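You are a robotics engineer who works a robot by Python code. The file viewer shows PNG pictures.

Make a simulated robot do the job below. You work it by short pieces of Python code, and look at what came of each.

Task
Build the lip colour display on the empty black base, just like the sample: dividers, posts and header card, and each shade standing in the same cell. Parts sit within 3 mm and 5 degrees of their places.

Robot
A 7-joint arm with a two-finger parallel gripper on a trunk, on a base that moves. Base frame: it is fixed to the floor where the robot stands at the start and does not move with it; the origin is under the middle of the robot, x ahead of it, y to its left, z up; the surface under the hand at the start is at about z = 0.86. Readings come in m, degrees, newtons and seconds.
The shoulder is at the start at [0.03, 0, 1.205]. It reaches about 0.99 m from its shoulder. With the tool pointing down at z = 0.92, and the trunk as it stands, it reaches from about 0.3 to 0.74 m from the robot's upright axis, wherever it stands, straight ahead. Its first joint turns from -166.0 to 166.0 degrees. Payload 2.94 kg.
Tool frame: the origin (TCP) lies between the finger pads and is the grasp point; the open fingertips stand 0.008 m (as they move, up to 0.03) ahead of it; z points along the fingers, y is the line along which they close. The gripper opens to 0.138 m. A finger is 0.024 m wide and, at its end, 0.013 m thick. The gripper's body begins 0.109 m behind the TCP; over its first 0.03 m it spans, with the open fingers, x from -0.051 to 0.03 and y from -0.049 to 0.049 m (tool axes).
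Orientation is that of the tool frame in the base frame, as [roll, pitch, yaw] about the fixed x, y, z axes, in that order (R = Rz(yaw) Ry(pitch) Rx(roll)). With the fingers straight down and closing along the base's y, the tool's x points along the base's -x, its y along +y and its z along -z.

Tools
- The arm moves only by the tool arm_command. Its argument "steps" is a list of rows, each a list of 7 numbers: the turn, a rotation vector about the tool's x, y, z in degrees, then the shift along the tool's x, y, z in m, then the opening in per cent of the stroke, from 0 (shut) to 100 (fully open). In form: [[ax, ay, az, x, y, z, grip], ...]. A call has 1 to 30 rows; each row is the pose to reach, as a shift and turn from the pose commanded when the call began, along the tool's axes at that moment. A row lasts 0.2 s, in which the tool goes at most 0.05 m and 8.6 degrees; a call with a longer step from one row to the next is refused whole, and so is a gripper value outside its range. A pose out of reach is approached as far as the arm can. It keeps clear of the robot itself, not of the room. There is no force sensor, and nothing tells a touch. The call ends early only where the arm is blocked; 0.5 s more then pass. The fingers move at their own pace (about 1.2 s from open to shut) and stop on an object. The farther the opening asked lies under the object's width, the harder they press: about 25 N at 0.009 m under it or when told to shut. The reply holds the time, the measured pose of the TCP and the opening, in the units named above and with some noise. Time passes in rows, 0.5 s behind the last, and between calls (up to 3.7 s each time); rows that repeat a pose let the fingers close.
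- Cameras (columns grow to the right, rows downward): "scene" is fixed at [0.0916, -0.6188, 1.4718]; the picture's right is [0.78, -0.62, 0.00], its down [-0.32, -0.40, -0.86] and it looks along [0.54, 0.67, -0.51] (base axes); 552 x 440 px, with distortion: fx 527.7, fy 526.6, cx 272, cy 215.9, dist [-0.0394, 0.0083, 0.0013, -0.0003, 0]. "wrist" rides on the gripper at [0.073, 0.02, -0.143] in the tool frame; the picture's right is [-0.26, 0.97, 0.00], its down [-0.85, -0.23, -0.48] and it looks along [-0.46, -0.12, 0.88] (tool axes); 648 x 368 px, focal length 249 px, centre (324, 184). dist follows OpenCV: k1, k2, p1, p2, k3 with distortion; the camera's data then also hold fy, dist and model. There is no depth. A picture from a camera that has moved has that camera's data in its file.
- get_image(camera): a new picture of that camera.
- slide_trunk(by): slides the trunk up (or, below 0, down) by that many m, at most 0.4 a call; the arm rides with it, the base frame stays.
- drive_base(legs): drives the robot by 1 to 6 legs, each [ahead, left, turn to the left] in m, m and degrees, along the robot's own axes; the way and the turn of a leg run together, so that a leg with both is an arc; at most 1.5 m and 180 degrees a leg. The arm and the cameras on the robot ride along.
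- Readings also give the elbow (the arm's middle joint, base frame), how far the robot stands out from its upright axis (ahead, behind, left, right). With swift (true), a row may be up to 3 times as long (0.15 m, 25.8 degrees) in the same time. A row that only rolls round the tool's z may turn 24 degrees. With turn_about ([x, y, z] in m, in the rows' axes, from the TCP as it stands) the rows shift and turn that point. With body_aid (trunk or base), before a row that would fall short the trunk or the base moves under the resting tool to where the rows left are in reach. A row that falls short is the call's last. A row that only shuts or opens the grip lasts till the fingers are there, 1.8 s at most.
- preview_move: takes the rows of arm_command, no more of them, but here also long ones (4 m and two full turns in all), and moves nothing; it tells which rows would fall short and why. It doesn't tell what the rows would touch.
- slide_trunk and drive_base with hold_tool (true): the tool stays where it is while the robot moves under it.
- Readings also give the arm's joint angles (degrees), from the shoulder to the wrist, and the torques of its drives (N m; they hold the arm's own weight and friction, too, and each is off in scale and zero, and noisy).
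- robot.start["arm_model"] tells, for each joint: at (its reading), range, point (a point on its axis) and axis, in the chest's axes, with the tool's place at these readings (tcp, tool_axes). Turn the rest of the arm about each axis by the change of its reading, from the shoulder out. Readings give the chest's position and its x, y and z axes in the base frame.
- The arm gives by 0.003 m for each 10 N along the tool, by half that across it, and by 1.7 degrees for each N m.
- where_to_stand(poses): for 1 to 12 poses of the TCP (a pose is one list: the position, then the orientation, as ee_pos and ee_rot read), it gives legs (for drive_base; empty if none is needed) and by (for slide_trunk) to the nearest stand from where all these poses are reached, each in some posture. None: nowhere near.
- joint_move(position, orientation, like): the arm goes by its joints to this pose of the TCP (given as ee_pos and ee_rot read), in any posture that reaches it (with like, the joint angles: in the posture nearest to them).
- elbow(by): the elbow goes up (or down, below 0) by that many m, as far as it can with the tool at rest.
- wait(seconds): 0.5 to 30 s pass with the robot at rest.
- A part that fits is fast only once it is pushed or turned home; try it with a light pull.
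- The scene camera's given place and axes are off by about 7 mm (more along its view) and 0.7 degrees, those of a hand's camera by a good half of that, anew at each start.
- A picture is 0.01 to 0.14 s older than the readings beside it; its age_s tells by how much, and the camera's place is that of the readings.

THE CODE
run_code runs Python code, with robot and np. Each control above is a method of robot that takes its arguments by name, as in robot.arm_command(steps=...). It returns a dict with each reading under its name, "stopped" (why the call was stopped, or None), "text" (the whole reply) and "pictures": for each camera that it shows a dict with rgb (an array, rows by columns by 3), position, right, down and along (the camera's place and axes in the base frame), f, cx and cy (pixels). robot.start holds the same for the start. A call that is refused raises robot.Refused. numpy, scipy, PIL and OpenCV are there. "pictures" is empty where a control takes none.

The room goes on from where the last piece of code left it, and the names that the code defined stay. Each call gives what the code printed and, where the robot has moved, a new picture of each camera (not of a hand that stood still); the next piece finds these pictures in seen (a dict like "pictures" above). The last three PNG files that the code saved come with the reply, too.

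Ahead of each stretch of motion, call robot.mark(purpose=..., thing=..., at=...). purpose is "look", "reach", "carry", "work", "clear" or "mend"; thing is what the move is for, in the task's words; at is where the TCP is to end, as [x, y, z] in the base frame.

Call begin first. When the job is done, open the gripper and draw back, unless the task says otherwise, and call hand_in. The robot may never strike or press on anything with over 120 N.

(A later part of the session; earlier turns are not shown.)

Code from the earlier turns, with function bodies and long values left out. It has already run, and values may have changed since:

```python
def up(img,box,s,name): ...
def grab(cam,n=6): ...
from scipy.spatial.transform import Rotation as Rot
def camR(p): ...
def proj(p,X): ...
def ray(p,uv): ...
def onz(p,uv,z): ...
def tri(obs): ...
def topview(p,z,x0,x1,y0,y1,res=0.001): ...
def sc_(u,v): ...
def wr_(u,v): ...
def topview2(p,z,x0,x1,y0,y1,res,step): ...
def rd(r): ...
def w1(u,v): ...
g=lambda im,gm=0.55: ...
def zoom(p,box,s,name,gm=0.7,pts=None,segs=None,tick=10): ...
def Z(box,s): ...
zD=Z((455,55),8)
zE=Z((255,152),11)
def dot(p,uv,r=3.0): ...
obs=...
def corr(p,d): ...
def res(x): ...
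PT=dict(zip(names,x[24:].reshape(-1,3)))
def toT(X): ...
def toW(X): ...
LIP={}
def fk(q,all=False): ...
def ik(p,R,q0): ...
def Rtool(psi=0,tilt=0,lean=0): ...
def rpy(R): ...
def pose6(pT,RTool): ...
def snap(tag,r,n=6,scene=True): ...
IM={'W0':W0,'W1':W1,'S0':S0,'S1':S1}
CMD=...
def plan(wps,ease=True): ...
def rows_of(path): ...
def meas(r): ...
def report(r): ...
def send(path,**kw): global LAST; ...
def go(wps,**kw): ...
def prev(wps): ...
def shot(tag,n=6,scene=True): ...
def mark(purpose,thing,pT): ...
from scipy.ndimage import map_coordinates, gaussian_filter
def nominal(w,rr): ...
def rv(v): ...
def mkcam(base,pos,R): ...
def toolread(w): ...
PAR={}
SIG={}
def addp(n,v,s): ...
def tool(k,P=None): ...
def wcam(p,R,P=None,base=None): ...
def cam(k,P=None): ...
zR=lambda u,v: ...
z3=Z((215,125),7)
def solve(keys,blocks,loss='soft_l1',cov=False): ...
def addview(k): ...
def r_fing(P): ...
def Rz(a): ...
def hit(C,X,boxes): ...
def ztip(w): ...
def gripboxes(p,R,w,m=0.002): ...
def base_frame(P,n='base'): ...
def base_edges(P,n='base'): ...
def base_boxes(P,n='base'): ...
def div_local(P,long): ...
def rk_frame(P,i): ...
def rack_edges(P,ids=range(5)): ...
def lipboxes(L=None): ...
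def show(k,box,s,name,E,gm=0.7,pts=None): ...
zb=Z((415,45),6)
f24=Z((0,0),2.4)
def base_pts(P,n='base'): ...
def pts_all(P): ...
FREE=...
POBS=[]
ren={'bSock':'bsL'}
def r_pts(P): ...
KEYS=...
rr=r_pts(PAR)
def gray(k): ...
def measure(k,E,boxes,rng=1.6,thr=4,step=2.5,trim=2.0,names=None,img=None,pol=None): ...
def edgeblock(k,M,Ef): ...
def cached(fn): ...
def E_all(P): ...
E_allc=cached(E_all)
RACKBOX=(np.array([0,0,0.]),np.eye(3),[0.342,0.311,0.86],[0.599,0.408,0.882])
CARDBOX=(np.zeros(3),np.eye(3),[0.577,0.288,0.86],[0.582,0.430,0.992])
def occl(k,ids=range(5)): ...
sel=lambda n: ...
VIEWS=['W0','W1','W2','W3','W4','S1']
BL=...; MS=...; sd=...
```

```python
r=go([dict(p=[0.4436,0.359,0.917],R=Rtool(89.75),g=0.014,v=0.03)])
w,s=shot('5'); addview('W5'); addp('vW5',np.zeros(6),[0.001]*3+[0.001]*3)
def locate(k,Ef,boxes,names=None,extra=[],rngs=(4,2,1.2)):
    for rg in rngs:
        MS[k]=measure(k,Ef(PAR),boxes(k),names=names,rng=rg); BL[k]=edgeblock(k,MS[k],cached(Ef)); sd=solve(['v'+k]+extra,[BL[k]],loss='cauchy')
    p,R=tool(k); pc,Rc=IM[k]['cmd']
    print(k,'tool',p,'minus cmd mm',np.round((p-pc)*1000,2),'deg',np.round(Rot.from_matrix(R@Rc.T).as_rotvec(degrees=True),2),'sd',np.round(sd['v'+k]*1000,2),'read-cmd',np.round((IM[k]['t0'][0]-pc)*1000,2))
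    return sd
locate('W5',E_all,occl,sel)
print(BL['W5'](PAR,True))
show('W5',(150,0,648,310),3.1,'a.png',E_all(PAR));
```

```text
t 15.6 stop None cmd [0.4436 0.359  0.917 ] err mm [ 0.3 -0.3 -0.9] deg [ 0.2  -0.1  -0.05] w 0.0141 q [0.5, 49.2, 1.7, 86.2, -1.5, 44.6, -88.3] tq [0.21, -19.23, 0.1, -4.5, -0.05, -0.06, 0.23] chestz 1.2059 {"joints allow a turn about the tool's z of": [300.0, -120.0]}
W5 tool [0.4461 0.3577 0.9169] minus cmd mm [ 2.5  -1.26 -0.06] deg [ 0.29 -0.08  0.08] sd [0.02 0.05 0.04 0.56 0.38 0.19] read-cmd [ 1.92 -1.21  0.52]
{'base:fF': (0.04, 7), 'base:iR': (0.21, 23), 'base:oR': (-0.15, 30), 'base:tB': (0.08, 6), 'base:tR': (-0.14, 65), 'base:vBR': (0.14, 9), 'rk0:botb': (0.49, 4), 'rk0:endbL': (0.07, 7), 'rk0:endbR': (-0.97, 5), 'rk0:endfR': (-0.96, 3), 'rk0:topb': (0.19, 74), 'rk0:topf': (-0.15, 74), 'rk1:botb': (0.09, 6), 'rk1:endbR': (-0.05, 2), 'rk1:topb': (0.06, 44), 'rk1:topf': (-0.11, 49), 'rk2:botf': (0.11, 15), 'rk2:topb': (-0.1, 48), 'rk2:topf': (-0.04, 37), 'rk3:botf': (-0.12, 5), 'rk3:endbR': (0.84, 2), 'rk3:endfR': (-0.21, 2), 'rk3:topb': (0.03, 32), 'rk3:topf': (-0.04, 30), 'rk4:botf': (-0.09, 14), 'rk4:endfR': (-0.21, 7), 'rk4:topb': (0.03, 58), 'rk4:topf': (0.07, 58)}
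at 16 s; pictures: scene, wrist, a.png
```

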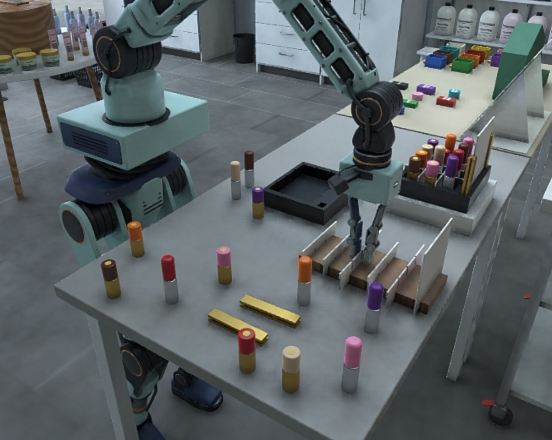

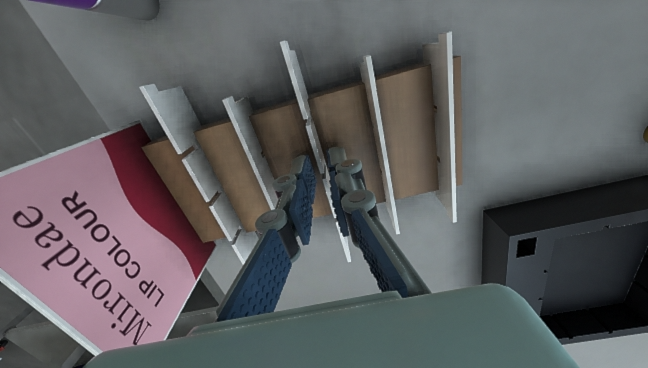

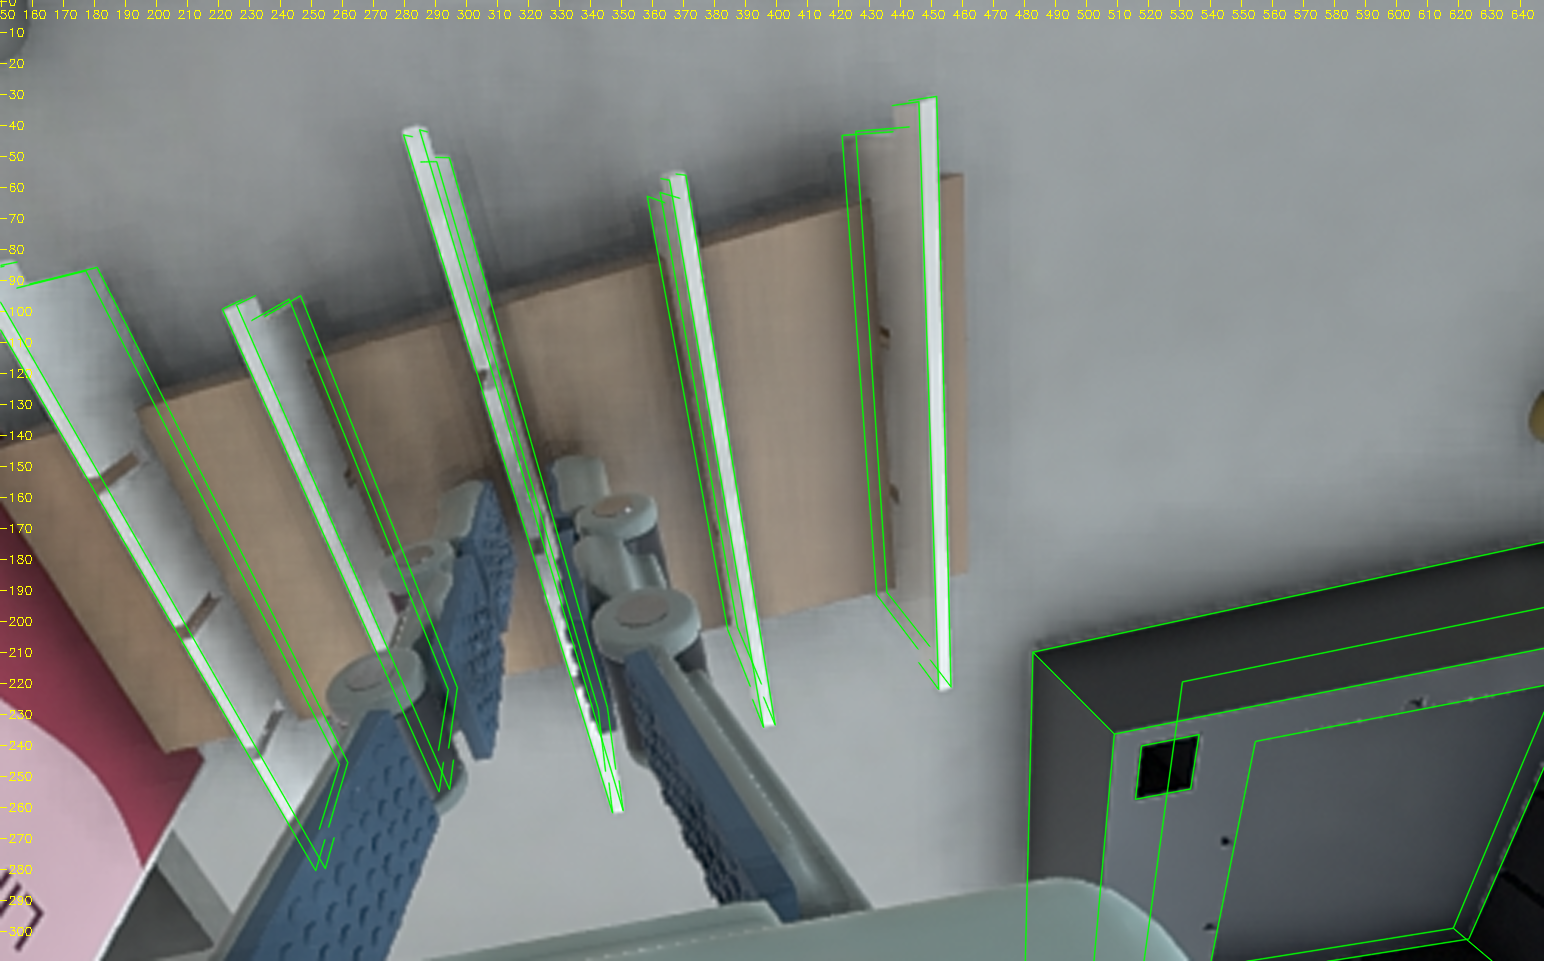

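```python
addp('dsl',[0.0019,0.040],[0.001,0.0005])
def div_local(P,long):
    t,Ll,Ls,h,eo,eh=P['ddim']; L=Ll if long else Ls; E={}; sw,pt=P['dsl']
    for s,sn in((-1,'f'),(1,'b')):
        E['top'+sn]=([s*t,-L,h],[s*t,L,h]); E['bot'+sn]=([s*t,-L+eo,0],[s*t,L-eo,0])
        for e,en in((-1,'R'),(1,'L')):
            E['end'+sn+en]=([s*t,e*(L-eo),0],[s*t,e*(L-eo),h-eh]); E['ear'+sn+en]=([s*t,e*L,h-eh],[s*t,e*L,h]); E['cape'+sn+en]=([s*t,e*L,h-eh],[s*t,e*(L-eo),h-eh])
    for e,en in((-1,'R'),(1,'L')): E['cap'+en]=([-t,e*L,h],[t,e*L,h])
    if long:
        for j in(-1,0,1):
            for e in(-1,1): E['caps%d%d'%(j,e)]=([-t,j*pt+e*sw,h],[t,j*pt+e*sw,h])
    return E,[([-t,-L+eo,0],[t,L-eo,h]),([-t,-L,h-eh],[t,L,h])]
_measure=measure
def measure(k,E,boxes,names=None,**kw):
    nm=names or (lambda n:True)
    return _measure(k,E,boxes,names=lambda n:nm(n) and 'cap' not in n,**kw)+_measure(k,E,boxes,names=lambda n:nm(n) and 'cap' in n,trim=1.1,step=1.0,**kw)
sel=lambda n: n.startswith('base') or not(n.split(':')[1] in('endfR','endbR','earfR','earbR') and n[:3] in('rk2','rk1'))
addp('zb',[0.8605],0.003)
def r_pts(P):
    D=pts_all(P); C={k:cam(k,P) for k in set(o[0] for o in POBS)}
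    r=[(proj(C[k],D[n])-uv)/s for k,n,uv,s in POBS]
    zg=np.array([P[n][2] for n in FREE[:6]])
    return np.r_[np.ravel(r),(zg-zg.mean())/0.0002]
POBS=[o for o in POBS if not(o[0]=='W1' and o[1]=='d0f')]
VIEWS=['W1','W2','W3','W4','W5','S1']; KEYS=KEYS+['vW5','dsl'] if 'vW5' not in KEYS else KEYS
addp('vW5',np.zeros(6),[0.0007]*3+[0.0007]*3); locate('W5',E_all,occl,sel)
for it in range(2):
    for k in VIEWS:
        MS[k]=measure(k,E_all(PAR),occl(k),names=(sel if k in('W3','W4','W5') else lambda n:n.startswith('base')),rng=2.2 if it==0 else 1.2); BL[k]=edgeblock(k,MS[k],E_allc)
    sd=solve(KEYS,[r_pts,r_fing]+[BL[k] for k in VIEWS])
np.set_printoptions(precision=5)
for k in KEYS:
    if k not in FREE: print(k,PAR[k],sd[k])
print(BL['W5'](PAR,True))
for k in('W2','W3','W4','W5'):
    p,R=tool(k); pc,Rc=IM[k]['cmd']; print(k,p,np.round((p-pc)*1000,2),np.round(Rot.from_matrix(R@Rc.T).as_rotvec(degrees=True),2))
```

```text
W5 tool [0.4461 0.3578 0.9169] minus cmd mm [ 2.48 -1.16 -0.11] deg [ 0.3  -0.09  0.09] sd [0.02 0.03 0.03 0.44 0.32 0.16] read-cmd [ 1.92 -1.21  0.52]
mount [ 0.00244  0.00029 -0.00476  0.00922 -0.00325  0.00294] [0.00015 0.00027 0.00106 0.00059 0.00076 0.0009 ]
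scam [-0.00532  0.00343  0.00054 -0.01041  0.00352  0.00112] [0.0012  0.00116 0.00147 0.00073 0.00107 0.00089]
wf [248.52003] [0.24674]
base [0.2134  0.54936 0.89966 0.00318] [0.00049 0.00058 0.00102 0.0011 ]
bdim [0.0678  0.09574 0.09172 0.05846 0.07849 0.03945 0.0272 ] [0.00011 0.00015 0.00015 0.0001  0.00013 0.0001  0.00008]
bso [0.08094 0.07501 0.00739 0.01029] [0.00014 0.00014 0.00006 0.00007]
ddim [0.00152 0.0871  0.06703 0.04031 0.00495 0.0112 ] [0.00001 0.00017 0.00013 0.00028 0.00005 0.00011]
zt [0.86343] [0.00107]
fz [0.00819 0.02945 0.02937] [0.00044 0.00052 0.00051]
fd [0.0322  0.03907 0.07243] [0.00044 0.00045 0.00049]
fh [0.01155 0.01154] [0.00012 0.00011]
fy [0.00028 0.00175 0.00185 0.00245 0.00028 0.00156 0.      0.00259 0.00036 0.      0.      0.00271] [0.00042 0.00044 0.00044 0.00044 0.00029 0.00034 0.003   0.00024 0.00023 0.003   0.003   0.00017]
rk0 [ 0.35451  0.35952 -0.00622  0.00265] [0.0004  0.00041 0.00122 0.00234]
rk1 [ 0.39969  0.35913 -0.00633 -0.00058] [0.0004  0.00042 0.00129 0.00192]
rk2 [ 0.44501  0.35894 -0.00692 -0.00403] [0.00042 0.00043 0.00125 0.00161]
rk3 [ 0.49018  0.3585  -0.00587 -0.0057 ] [0.00046 0.00046 0.0015  0.00326]
rk4 [ 0.53564  0.35832 -0.00786 -0.00977] [0.00052 0.00048 0.00132 0.00374]
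vW0 [-0.00002  0.00023 -0.00017  0.00005  0.00022 -0.00046] [0.00045 0.00047 0.00045 0.00063 0.00064 0.00055]
vW1 [-0.00016  0.00002  0.00046  0.00007 -0.0005   0.00012] [0.00049 0.00046 0.00039 0.00053 0.00059 0.00045]
vW2 [ 0.00023  0.00091 -0.00026 -0.00079 -0.00016  0.00047] [0.00039 0.00043 0.00038 0.00053 0.00063 0.00044]
vW3 [-0.00089 -0.00026 -0.00046 -0.00022  0.00105  0.00009] [0.00033 0.00033 0.00032 0.00051 0.00053 0.00039]
vW4 [ 0.00111 -0.00055  0.00097 -0.00035 -0.00065  0.00079] [0.00036 0.00039 0.00034 0.00056 0.00048 0.00039]
vW5 [ 0.00044  0.00001 -0.00035  0.00043  0.00038 -0.00072] [0.00036 0.00039 0.00038 0.00056 0.00049 0.0004 ]
dsl [0.00209 0.04009] [0.00004 0.00011]
{'base:fF': (-0.04, 6), 'base:iR': (0.21, 22), 'base:oR': (-0.09, 29), 'base:tB': (0.15, 6), 'base:tR': (-0.07, 65), 'base:vBR': (0.12, 9), 'rk0:botb': (0.14, 4), 'rk0:capL': (0.0, 2), 'rk0:capR': (-0.14, 3), 'rk0:capebL': (-0.15, 1), 'rk0:capebR': (-0.04, 6), 'rk0:earbR': (-0.4, 2), 'rk0:earfR': (-0.77, 2), 'rk0:endbL': (0.05, 7), 'rk0:endbR': (0.05, 5), 'rk0:endfR': (0.08, 3), 'rk0:topb': (0.16, 74), 'rk0:topf': (-0.12, 74), 'rk1:botb': (0.06, 5), 'rk1:capR': (-0.12, 3), 'rk1:capebR': (-0.12, 6), 'rk1:topb': (0.08, 44), 'rk1:topf': (-0.05, 48), 'rk2:botf': (0.05, 15), 'rk2:capR': (-0.0, 3), 'rk2:capefR': (0.03, 7), 'rk2:caps-1-1': (-0.08, 2), 'rk2:caps-11': (0.16, 2), 'rk2:caps0-1': (-0.15, 2), 'rk2:topb': (-0.05, 47), 'rk2:topf': (0.02, 39), 'rk3:botf': (-0.06, 5), 'rk3:capR': (-0.04, 2), 'rk3:capefR': (-0.03, 5), 'rk3:earbR': (0.42, 2), 'rk3:earfR': (-0.11, 2), 'rk3:endbR': (-0.13, 3), 'rk3:endfR': (0.34, 3), 'rk3:topb': (-0.0, 32), 'rk3:topf': (-0.01, 30), 'rk4:botf': (0.03, 14), 'rk4:capR': (-0.1, 2), 'rk4:capefR': (-0.03, 6), 'rk4:caps-1-1': (0.07, 2), 'rk4:caps-11': (-0.28, 2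), 'rk4:caps0-1': (0.13, 2), 'rk4:caps01': (0.04, 2), 'rk4:earfR': (-0.09, 2), 'rk4:endfR': (0.12, 7), 'rk4:topb': (-0.0, 59), 'rk4:topf': (0.09, 58)}
W2 [0.24377 0.1746  1.18009] [ 0.27 -0.2  -0.21] [ 0.    0.02 -0.04]
W3 [0.36624 0.30995 1.06903] [ 1.24 -0.05 -0.97] [-0.03  0.15 -0.03]
W4 [0.4466  0.35813 0.9852 ] [1.6  0.13 0.2 ] [-0.05  0.06 -0.11]
W5 [0.44596 0.3578  0.91717] [ 2.36 -1.2   0.17] [ 0.25 -0.1   0.08]
at 16 s; pictures: none, as the robot has not moved
```

```python
p=CMD['p']+[-0.001,0.0008,0]
r=send([(p,Rtool(89.55),0.008),(p,Rtool(89.55),0.0),(p,Rtool(89.55),0.0),(p,Rtool(89.55),0.0)])
w,s=shot('6'); addview('W6'); addp('vW6',np.zeros(6),[0.001]*3+[0.001]*3)
locate('W6',E_all,occl,lambda n:sel(n) and not n.startswith('rk2'))
show('W6',(250,25,400,280),5,'a.png',rack_edges(PAR,[2]));
zoom(IM['W6'],(250,25,400,280),5,'b.png',0.7);
zoom(IM['S6'],(330,160,410,285),9,'c.png',0.7);
```

```text
t 16.7 stop None cmd [0.4426 0.3598 0.917 ] err mm [ 0.8 -1.5 -1. ] deg [ 0.3  -0.2  -0.15] w 0.0033 q [0.4, 49.0, 1.6, 86.7, -1.4, 44.2, -87.7] tq [0.16, -19.68, 0.06, -4.47, -0.02, 0.16, 0.21] chestz 1.2059 {"joints allow a turn about the tool's z of": [300.0, -120.0]}
W6 tool [0.4444  0.35874 0.91671] minus cmd mm [ 1.8  -1.06 -0.29] deg [ 0.23 -0.12 -0.15] sd [0.02 0.03 0.03 0.52 0.38 0.16] read-cmd [ 2.06 -0.28 -0.29]
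at 17 s; pictures: scene, wrist, a.png, b.png, c.png
```

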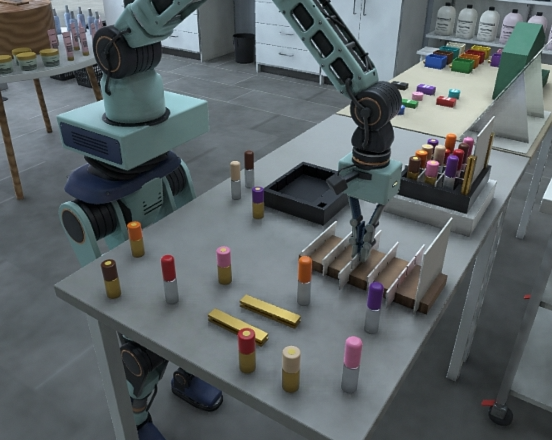

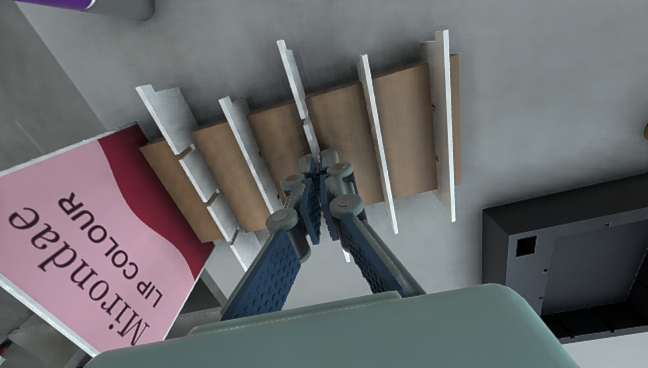

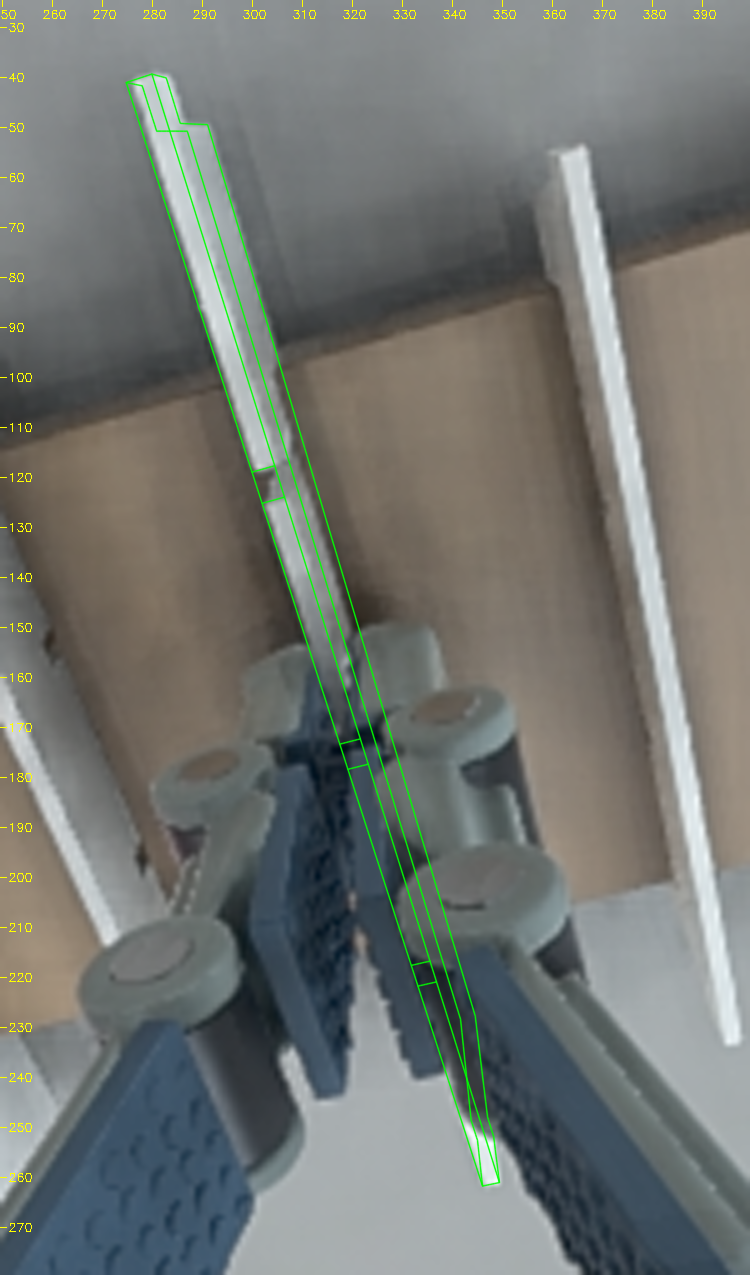

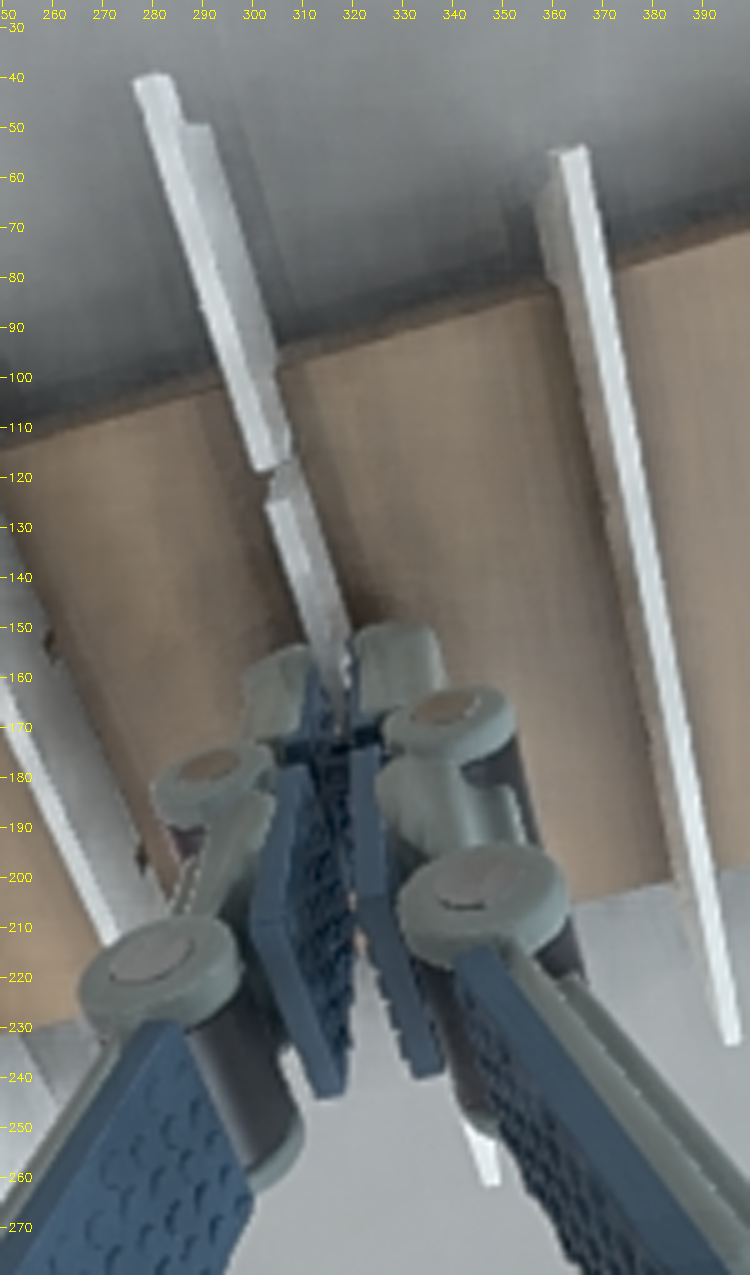

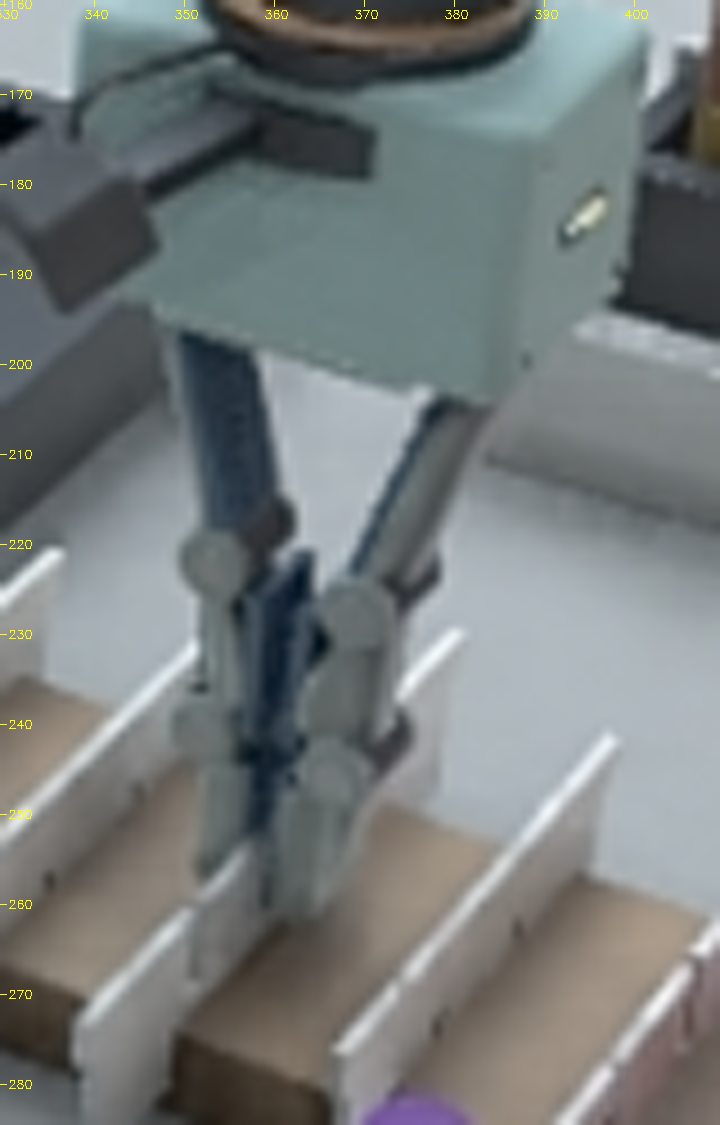

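```python
HELD={}
def set_held(k,o,R,kind,name):
    p,Rt=tool(k); HELD.update(o=Rt.T@(o-p),R=Rt.T@R,kind=kind,name=name); addp('held',np.zeros(6),[0.0015]*3+[0.02]*3)
def held_frame(k,P):
    p,Rt=tool(k,P); d=P['held']; return p+Rt@(HELD['o']+d[:3]),Rt@rv(d[3:])@HELD['R']
def held_tool(P=None):
    d=(P or PAR)['held']; return HELD['o']+d[:3],rv(d[3:])@HELD['R']
def part_local(P,kind): return div_local(P,kind=='long')
def held_edges(k,P):
    o,R=held_frame(k,P); return {'held:'+n:(o+R@np.array(a),o+R@np.array(b)) for n,(a,b) in part_local(P,HELD['kind'])[0].items()}
def held_boxes(k):
    o,R=held_frame(k,PAR); return [(o,R,lo,hi) for lo,hi in part_local(PAR,HELD['kind'])[1]]
set_held('W6',*rk_frame(PAR,2),'long','rk2')
RK=[0,1,3,4]
hsel=lambda n: n.split(':')[1] not in('endfR','endbR','earfR','earbR')
def fit_held(k,boxes,rngs=(2.0,1.2),names=hsel):
    for rg in rngs:
        M=measure(k,held_edges(k,PAR),boxes,names=names,rng=rg); b=edgeblock(k,M,lambda P:held_edges(k,P)); sd=solve(['held'],[b],loss='cauchy')
    print('held',PAR['held']*1000,'sd',sd['held']*1000,b(PAR,True)); return M
M=fit_held('W6',occl('W6',RK)+held_boxes('W6'))
print(held_tool())
def cmd_for(o,R):
    ho,hR=held_tool(); Rt=R@hR.T; return o-Rt@ho,Rt
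bo,bR=base_frame(PAR); pt,Rt=cmd_for(bo+bR@[0.02,0,0.005],bR); print(pt,Rot.from_matrix(Rt@Rtool(90).T).as_rotvec(degrees=True))
mark('carry','long divider',pt-[0,0,0.032])
p0=CMD['p'].copy()
r=go([dict(p=p0+[0,0,0.028],v=0.014,r=0),dict(p=p0+[0,0,0.07],v=0.03,r=0.02),dict(p=pt+[0,0,0.025],R=Rt,r=0.02),dict(p=pt+[-0.0007,0,0],v=0.012)])
w,s=shot('7'); addview('W7'); addp('vW7',np.zeros(6),[0.001]*3+[0.001]*3)
E=base_edges(PAR); E.update(held_edges('W7',PAR))
show('W7',(130,0,530,310),3.6,'a.png',E,gm=0.6);
zoom(IM['W7'],(130,0,530,310),3.6,'b.png',0.6);
```

```text
held [-0.04756  0.0422  -0.41653  8.91679  0.40459  3.33918] sd [ 0.56954  0.15695  0.80086  1.68833 14.9114   2.34345] {'held:botf': (0.03, 15), 'held:capR': (-0.0, 3), 'held:capefR': (0.06, 7), 'held:caps-1-1': (-0.11, 2), 'held:caps-11': (0.12, 2), 'held:topb': (-0.04, 37), 'held:topf': (0.02, 33)}
(array([-0.00004, -0.00046,  0.05286]), array([[-0.00015, -0.99999, -0.00446],
       [-0.99994,  0.00011,  0.0109 ],
       [-0.0109 ,  0.00446, -0.99993]]))
[0.23352 0.54915 0.95753] [0.25441 0.6248  0.17483]
t 19.6 stop None cmd [0.23282 0.54915 0.95753] err mm [ 2.   1.5 -0.5] deg [ 0.05 -0.12  0.13] w 0.0026 q [-25.7, 27.1, 3.8, 121.2, -2.3, 32.1, -59.3] tq [0.1, -14.65, -0.09, -3.15, -0.11, -0.04, 0.18] chestz 1.204 {"joints allow a turn about the tool's z of": [290.0, -170.0]}
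at 20 s; pictures: scene, wrist, a.png, b.png
```

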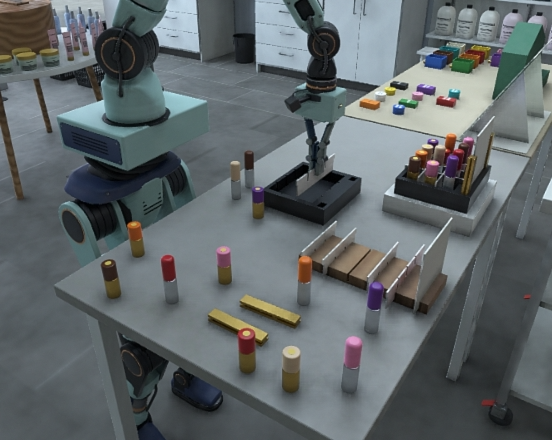

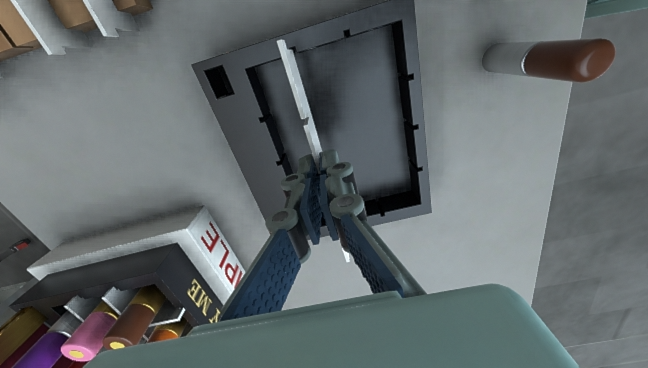

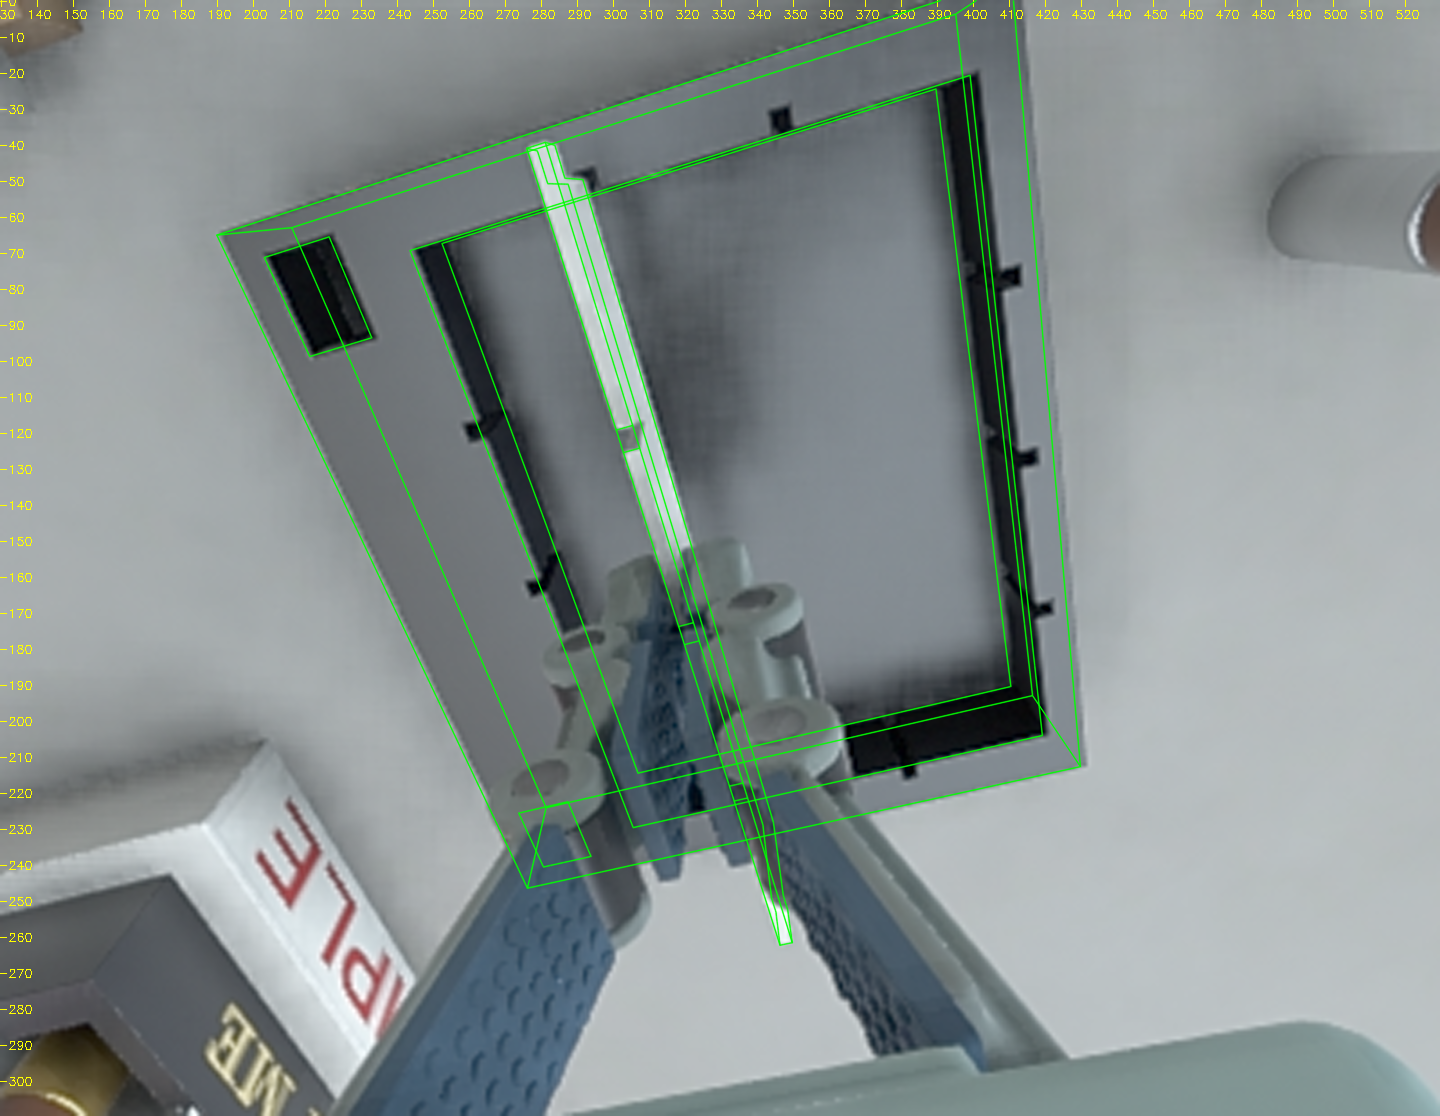

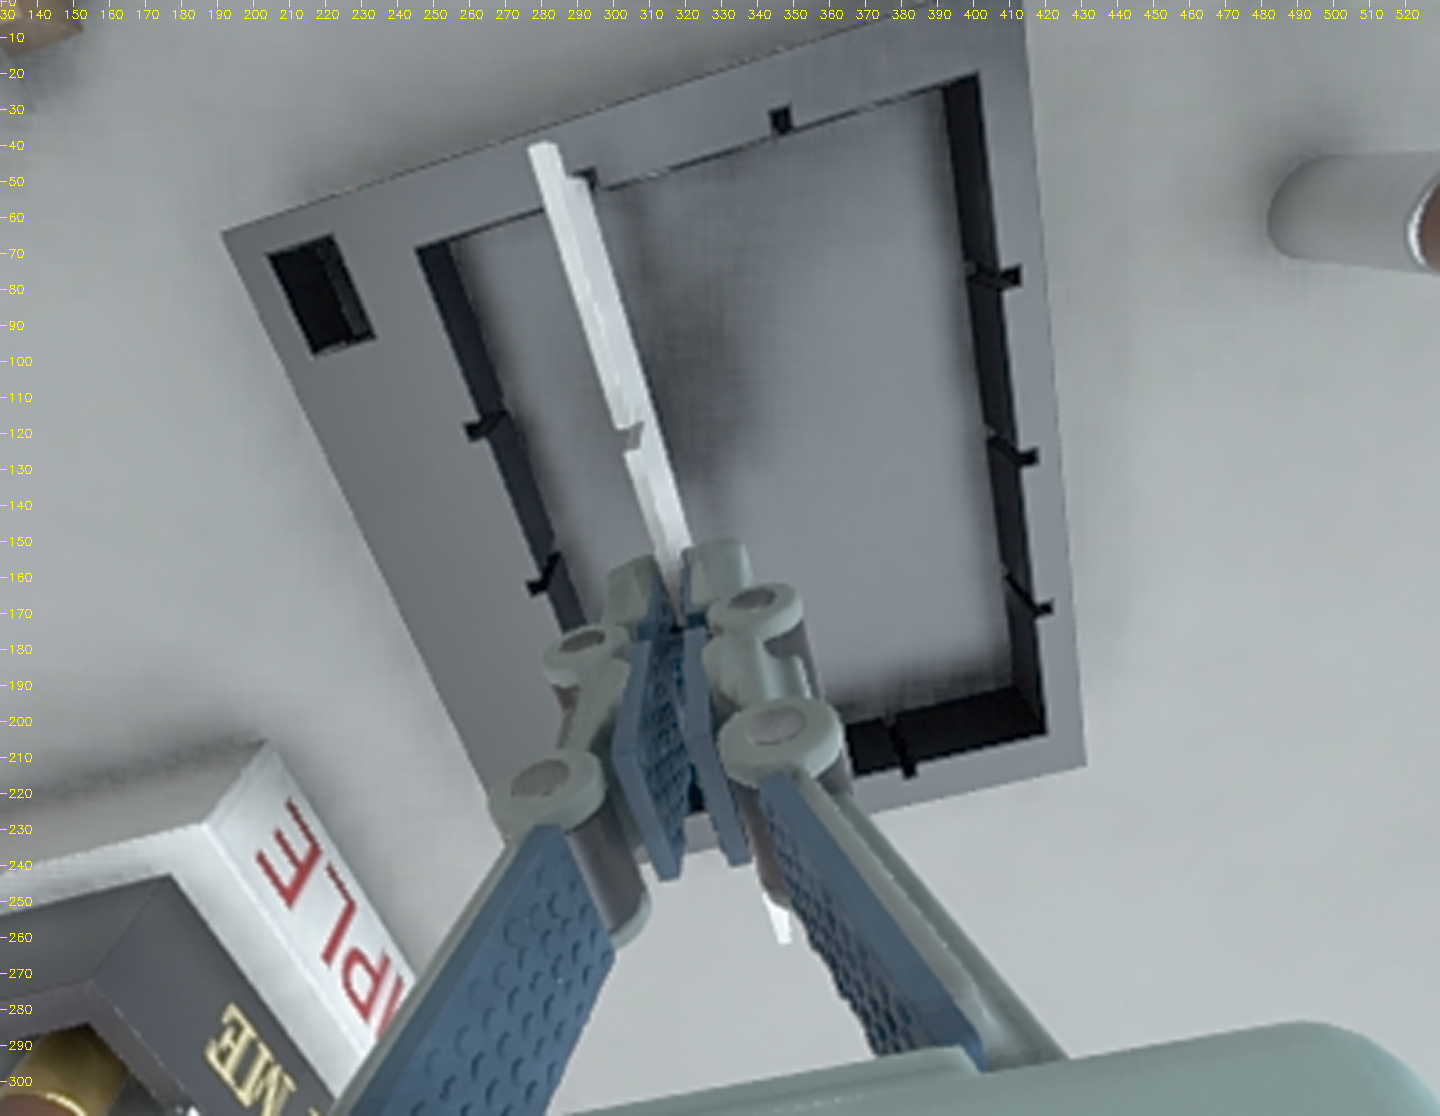

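```python
addp('bgr',[0.020,0.040,0.0045,0.002,0.0,0.0],[0.001,0.001,0.001,0.001,0.001,0.001])
_be=base_edges
def base_edges(P,n='base'):
    E=_be(P,n); F,Bk,H,Ai,Bi,ht,dp=P['bdim']; ga,gb,gd,gw,oa,ob=P['bgr']; o,R=base_frame(P,n); D={}
    for e in(-1,1):
        for j in(-1,1):
            a=j*ga+oa
            for s in(-1,1): D['capga%d%d%d'%(e,j,s)]=([a+s*gw,e*Bi,0],[a+s*gw,e*(Bi+gd),0])
            D['capga%d%de'%(e,j)]=([a-gw,e*(Bi+gd)+ob,0],[a+gw,e*(Bi+gd)+ob,0])
        for j in(-1,0,1):
            b=j*gb+ob
            for s in(-1,1): D['capgb%d%d%d'%(e,j,s)]=([e*Ai,b+s*gw,0],[e*(Ai+gd),b+s*gw,0])
            D['capgb%d%de'%(e,j)]=([e*(Ai+gd)+oa,b-gw,0],[e*(Ai+gd)+oa,b+gw,0])
    E.update({n+':'+k:(o+R@np.array(a),o+R@np.array(b)) for k,(a,b) in D.items()}); return E
def occ2(k): return occl(k,RK)+(held_boxes(k) if HELD else [])
bsel=lambda n: n.startswith('base') and n[5:] not in('iR','fR','tR')
locate('W7',base_edges,occ2,bsel)
def E_g(P): E=base_edges(P); E.update(rack_edges(P)); return E
E_allc=cached(E_g)
addp('vW7',np.zeros(6),[0.0008]*3+[0.0008]*3); locate('W7',base_edges,occ2,bsel)
VIEWS=['W1','W2','W3','W4','W5','S1','W7']; KEYS=KEYS+['vW7','bgr'] if 'vW7' not in KEYS else KEYS
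for k in VIEWS[:-1]: BL[k]=edgeblock(k,MS[k],E_allc)
for it in range(2):
    MS['W7']=measure('W7',base_edges(PAR),occ2('W7'),names=bsel,rng=1.5); BL['W7']=edgeblock('W7',MS['W7'],E_allc)
    sd=solve(KEYS,[r_pts,r_fing]+[BL[k] for k in VIEWS])
for k in ['mount','wf','base','bdim','bso','bgr','ddim','vW7']: print(k,PAR[k],sd[k])
print(BL['W7'](PAR,True))
locate('W6',E_g,lambda k:occl(k),lambda n:sel(n) and not n.startswith('rk2'))
set_held('W6',*rk_frame(PAR,2),'long','rk2')
def fit_held(k,boxes,rngs=(2.0,1.2),names=hsel,far=True):
    for rg in rngs:
        E=held_edges(k,PAR); M=measure(k,E,boxes,names=names,rng=rg)
        if far:
            M2=_measure(k,E,[],names=lambda n:n=='held:capL',rng=rg,trim=0.9,step=0.7)+[m for m in _measure(k,E,[],names=lambda n:n in('held:topb','held:topf'),rng=min(rg,1.2),step=1.5) if m[1]>far_t]
            M=M+M2
        b=edgeblock(k,M,lambda P:held_edges(k,P)); sd=solve(['held'],[b],loss='cauchy')
    print('held',PAR['held']*1000,'sd',sd['held']*1000,b(PAR,True)); return M
far_t=0.93
SIG['held'][1][:]=[0.0005,0.0015,0.0005,0.02,0.006,0.02]
M=fit_held('W7',occ2('W7'))
def rel(k):
    o,R=held_frame(k,PAR); bo,bR=base_frame(PAR); return bR.T@(o-bo),bR.T@R
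o,R=rel('W7'); L=PAR['ddim'][1]-PAR['ddim'][4]
print('bottom centre',o*1000,'rot',Rot.from_matrix(R).as_rotvec(degrees=True),'ends',(o+R@[0,-L,0])*1000,(o+R@[0,L,0])*1000)
E=base_edges(PAR); E.update(held_edges('W7',PAR))
show('W7',(260,20,370,80),12,'a.png',E,gm=0.6); show('W7',(320,195,430,275),12,'b.png',{},gm=0.6,pts=[m[2] for m in M+MS['W7']]);
```

```text
Traceback (most recent call last):
  File "code24", line 18, in <module>
    locate('W7',base_edges,occ2,bsel)
    ~~~~~~^^^^^^^^^^^^^^^^^^^^^^^^^^^
  File "code20", line 6, in locate
    MS[k]=measure(k,Ef(PAR),boxes(k),names=names,rng=rg); BL[k]=edgeblock(k,MS[k],cached(Ef)); sd=solve(['v'+k]+extra,[BL[k]],loss='cauchy')
                    ~~^^^^^
  File "code24", line 5, in base_edges
    E=_be(P,n); F,Bk,H,Ai,Bi,ht,dp=P['bdim']; ga,gb,gd,gw,oa,ob=P['bgr']; o,R=base_frame(P,n); D={}
  File "code16", line 39, in base_edges
    F,Bk,H,Ai,Bi,ht,dp=P['bdim']; ga,gb,gd=P['bgr']; sa,sb,sha,shb=P['bso']; E={}
                                  ^^^^^^^^
ValueError: too many values to unpack (expected 3)
at 20 s; pictures: none, as the robot has not moved
```

```python
addp('bgr',[0.0195,0.040,0.004],0.003)
addp('bg2',[0.020,0.040,0.0045,0.002,0.0,0.0],[0.001,0.001,0.001,0.001,0.001,0.001])
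def base_edges(P,n='base'):
    E=_be(P,n); F,Bk,H,Ai,Bi,ht,dp=P['bdim']; ga,gb,gd,gw,oa,ob=P['bg2']; o,R=base_frame(P,n); D={}
    for e in(-1,1):
        for j in(-1,1):
            a=j*ga+oa
            for s in(-1,1): D['capga%d%d%d'%(e,j,s)]=([a+s*gw,e*Bi,0],[a+s*gw,e*(Bi+gd),0])
            D['capga%d%de'%(e,j)]=([a-gw,e*(Bi+gd)+ob,0],[a+gw,e*(Bi+gd)+ob,0])
        for j in(-1,0,1):
            b=j*gb+ob
            for s in(-1,1): D['capgb%d%d%d'%(e,j,s)]=([e*Ai,b+s*gw,0],[e*(Ai+gd),b+s*gw,0])
            D['capgb%d%de'%(e,j)]=([e*(Ai+gd)+oa,b-gw,0],[e*(Ai+gd)+oa,b+gw,0])
    E.update({n+':'+k:(o+R@np.array(a),o+R@np.array(b)) for k,(a,b) in D.items()}); return E
def E_g(P): E=base_edges(P); E.update(rack_edges(P)); return E
E_allc=cached(E_g)
addp('vW7',np.zeros(6),[0.0008]*3+[0.0008]*3); locate('W7',base_edges,occ2,bsel)
VIEWS=['W1','W2','W3','W4','W5','S1','W7']; KEYS=KEYS+['vW7','bg2'] if 'vW7' not in KEYS else KEYS
for k in VIEWS[:-1]: BL[k]=edgeblock(k,MS[k],E_allc)
for it in range(2):
    MS['W7']=measure('W7',base_edges(PAR),occ2('W7'),names=bsel,rng=1.5); BL['W7']=edgeblock('W7',MS['W7'],E_allc)
    sd=solve(KEYS,[r_pts,r_fing]+[BL[k] for k in VIEWS])
for k in ['mount','wf','base','bdim','bso','bg2','ddim','vW7']: print(k,PAR[k],sd[k])
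print(BL['W7'](PAR,True))
locate('W6',E_g,lambda k:occl(k),lambda n:sel(n) and not n.startswith('rk2'))
set_held('W6',*rk_frame(PAR,2),'long','rk2')
def fit_held(k,boxes,rngs=(2.0,1.2),names=hsel,far=True):
    for rg in rngs:
        E=held_edges(k,PAR); M=measure(k,E,boxes,names=names,rng=rg)
        if far:
            M2=_measure(k,E,[],names=lambda n:n=='held:capL',rng=rg,trim=0.9,step=0.7)+[m for m in _measure(k,E,[],names=lambda n:n in('held:topb','held:topf'),rng=min(rg,1.2),step=1.5) if m[1]>far_t]
            M=M+M2
        b=edgeblock(k,M,lambda P:held_edges(k,P)); sd=solve(['held'],[b],loss='cauchy')
    print('held',PAR['held']*1000,'sd',sd['held']*1000,b(PAR,True)); return M
far_t=0.94
SIG['held'][1][:]=[0.0005,0.0015,0.0005,0.02,0.006,0.02]
M=fit_held('W7',occ2('W7'))
def rel(k):
    o,R=held_frame(k,PAR); bo,bR=base_frame(PAR); return bR.T@(o-bo),bR.T@R
o,R=rel('W7'); L=PAR['ddim'][1]-PAR['ddim'][4]
print('bottom centre',o*1000,'rot',Rot.from_matrix(R).as_rotvec(degrees=True),'ends',(o+R@[0,-L,0])*1000,(o+R@[0,L,0])*1000)
E=base_edges(PAR); E.update(held_edges('W7',PAR))
show('W7',(260,20,370,80),12,'a.png',E,gm=0.6); show('W7',(320,195,430,275),12,'b.png',{},gm=0.6,pts=[m[2] for m in M+MS['W7']]);
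```

```text
W7 tool [0.23518 0.55006 0.95754] minus cmd mm [2.36 0.91 0.02] deg [ 0.04 -0.01  0.1 ] sd [0.06 0.05 0.05 0.58 0.67 0.32] read-cmd [0.8  1.06 0.92]
mount [ 0.00236  0.00019 -0.00525  0.00857 -0.00278  0.00267] [0.00014 0.00027 0.001   0.00056 0.00071 0.00085]
wf [248.70307] [0.23643]
base [0.21309 0.54919 0.90012 0.00396] [0.00042 0.00051 0.001   0.00102]
bdim [0.06787 0.09579 0.0916  0.05848 0.07842 0.03952 0.02736] [0.0001  0.00013 0.00013 0.00008 0.00011 0.00009 0.00008]
bso [0.08095 0.0751  0.00749 0.01051] [0.00012 0.00012 0.00003 0.00005]
bg2 [ 0.01994  0.03994  0.00443  0.00216 -0.0001  -0.00016] [0.00006 0.00008 0.00005 0.00003 0.00005 0.00006]
ddim [0.00152 0.08715 0.06708 0.04028 0.00497 0.0112 ] [0.00001 0.00016 0.00013 0.00027 0.00005 0.00011]
vW7 [ 0.00118 -0.00018 -0.00078  0.00148  0.00105 -0.00025] [0.0004  0.00047 0.00036 0.00068 0.00071 0.00048]
{'base:capga-1-1-1': (0.05, 5), 'base:capga-1-11': (0.0, 4), 'base:capga-1-1e': (-0.0, 4), 'base:capga-11-1': (0.02, 3), 'base:capga-11e': (-0.1, 3), 'base:capgb-1-1-1': (0.0, 3), 'base:capgb-1-11': (-0.06, 3), 'base:capgb-1-1e': (-0.08, 3), 'base:capgb-10-1': (-0.13, 3), 'base:capgb-101': (0.06, 3), 'base:capgb-10e': (-0.05, 2), 'base:capgb-11-1': (-0.12, 2), 'base:capgb-111': (-0.0, 2), 'base:capgb-11e': (0.09, 2), 'base:capgb1-1-1': (-0.05, 3), 'base:capgb1-11': (0.05, 3), 'base:capgb1-1e': (0.09, 3), 'base:capgb10-1': (0.07, 2), 'base:capgb101': (-0.02, 2), 'base:capgb10e': (0.04, 2), 'base:fB': (0.27, 33), 'base:fF': (-0.38, 65), 'base:fL': (-0.36, 11), 'base:iB': (-0.13, 33), 'base:iF': (0.19, 71), 'base:iL': (-0.12, 7), 'base:oB': (-0.08, 58), 'base:oF': (0.14, 83), 'base:oL': (0.02, 9), 'base:oR': (0.22, 72), 'base:srB': (-0.06, 10), 'base:srF': (0.07, 10), 'base:srL': (0.28, 5), 'base:srR':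 (-0.25, 6)}
W6 tool [0.44429 0.35892 0.91677] minus cmd mm [ 1.69 -0.88 -0.23] deg [ 0.21 -0.12 -0.15] sd [0.02 0.03 0.03 0.51 0.38 0.16] read-cmd [ 2.06 -0.28 -0.29]
held [ 0.09368  0.39998 -0.45475 -0.09264  3.26113  4.73191] sd [0.1045  0.06838 0.19474 1.69671 2.3252  0.75441] {'held:botf': (-0.04, 33), 'held:capL': (-0.0, 2), 'held:capR': (-0.06, 3), 'held:capefR': (0.11, 7), 'held:caps-1-1': (0.11, 2), 'held:caps-11': (0.03, 2), 'held:topb': (0.09, 45), 'held:topf': (-0.64, 31)}
bottom centre [21.24608  0.78468  5.02506] rot [-0.14397  0.4674   0.03348] ends [ 21.29494 -81.39178   5.23135] [21.19722 82.96114  4.81877]
at 20 s; pictures: a.png, b.png
```

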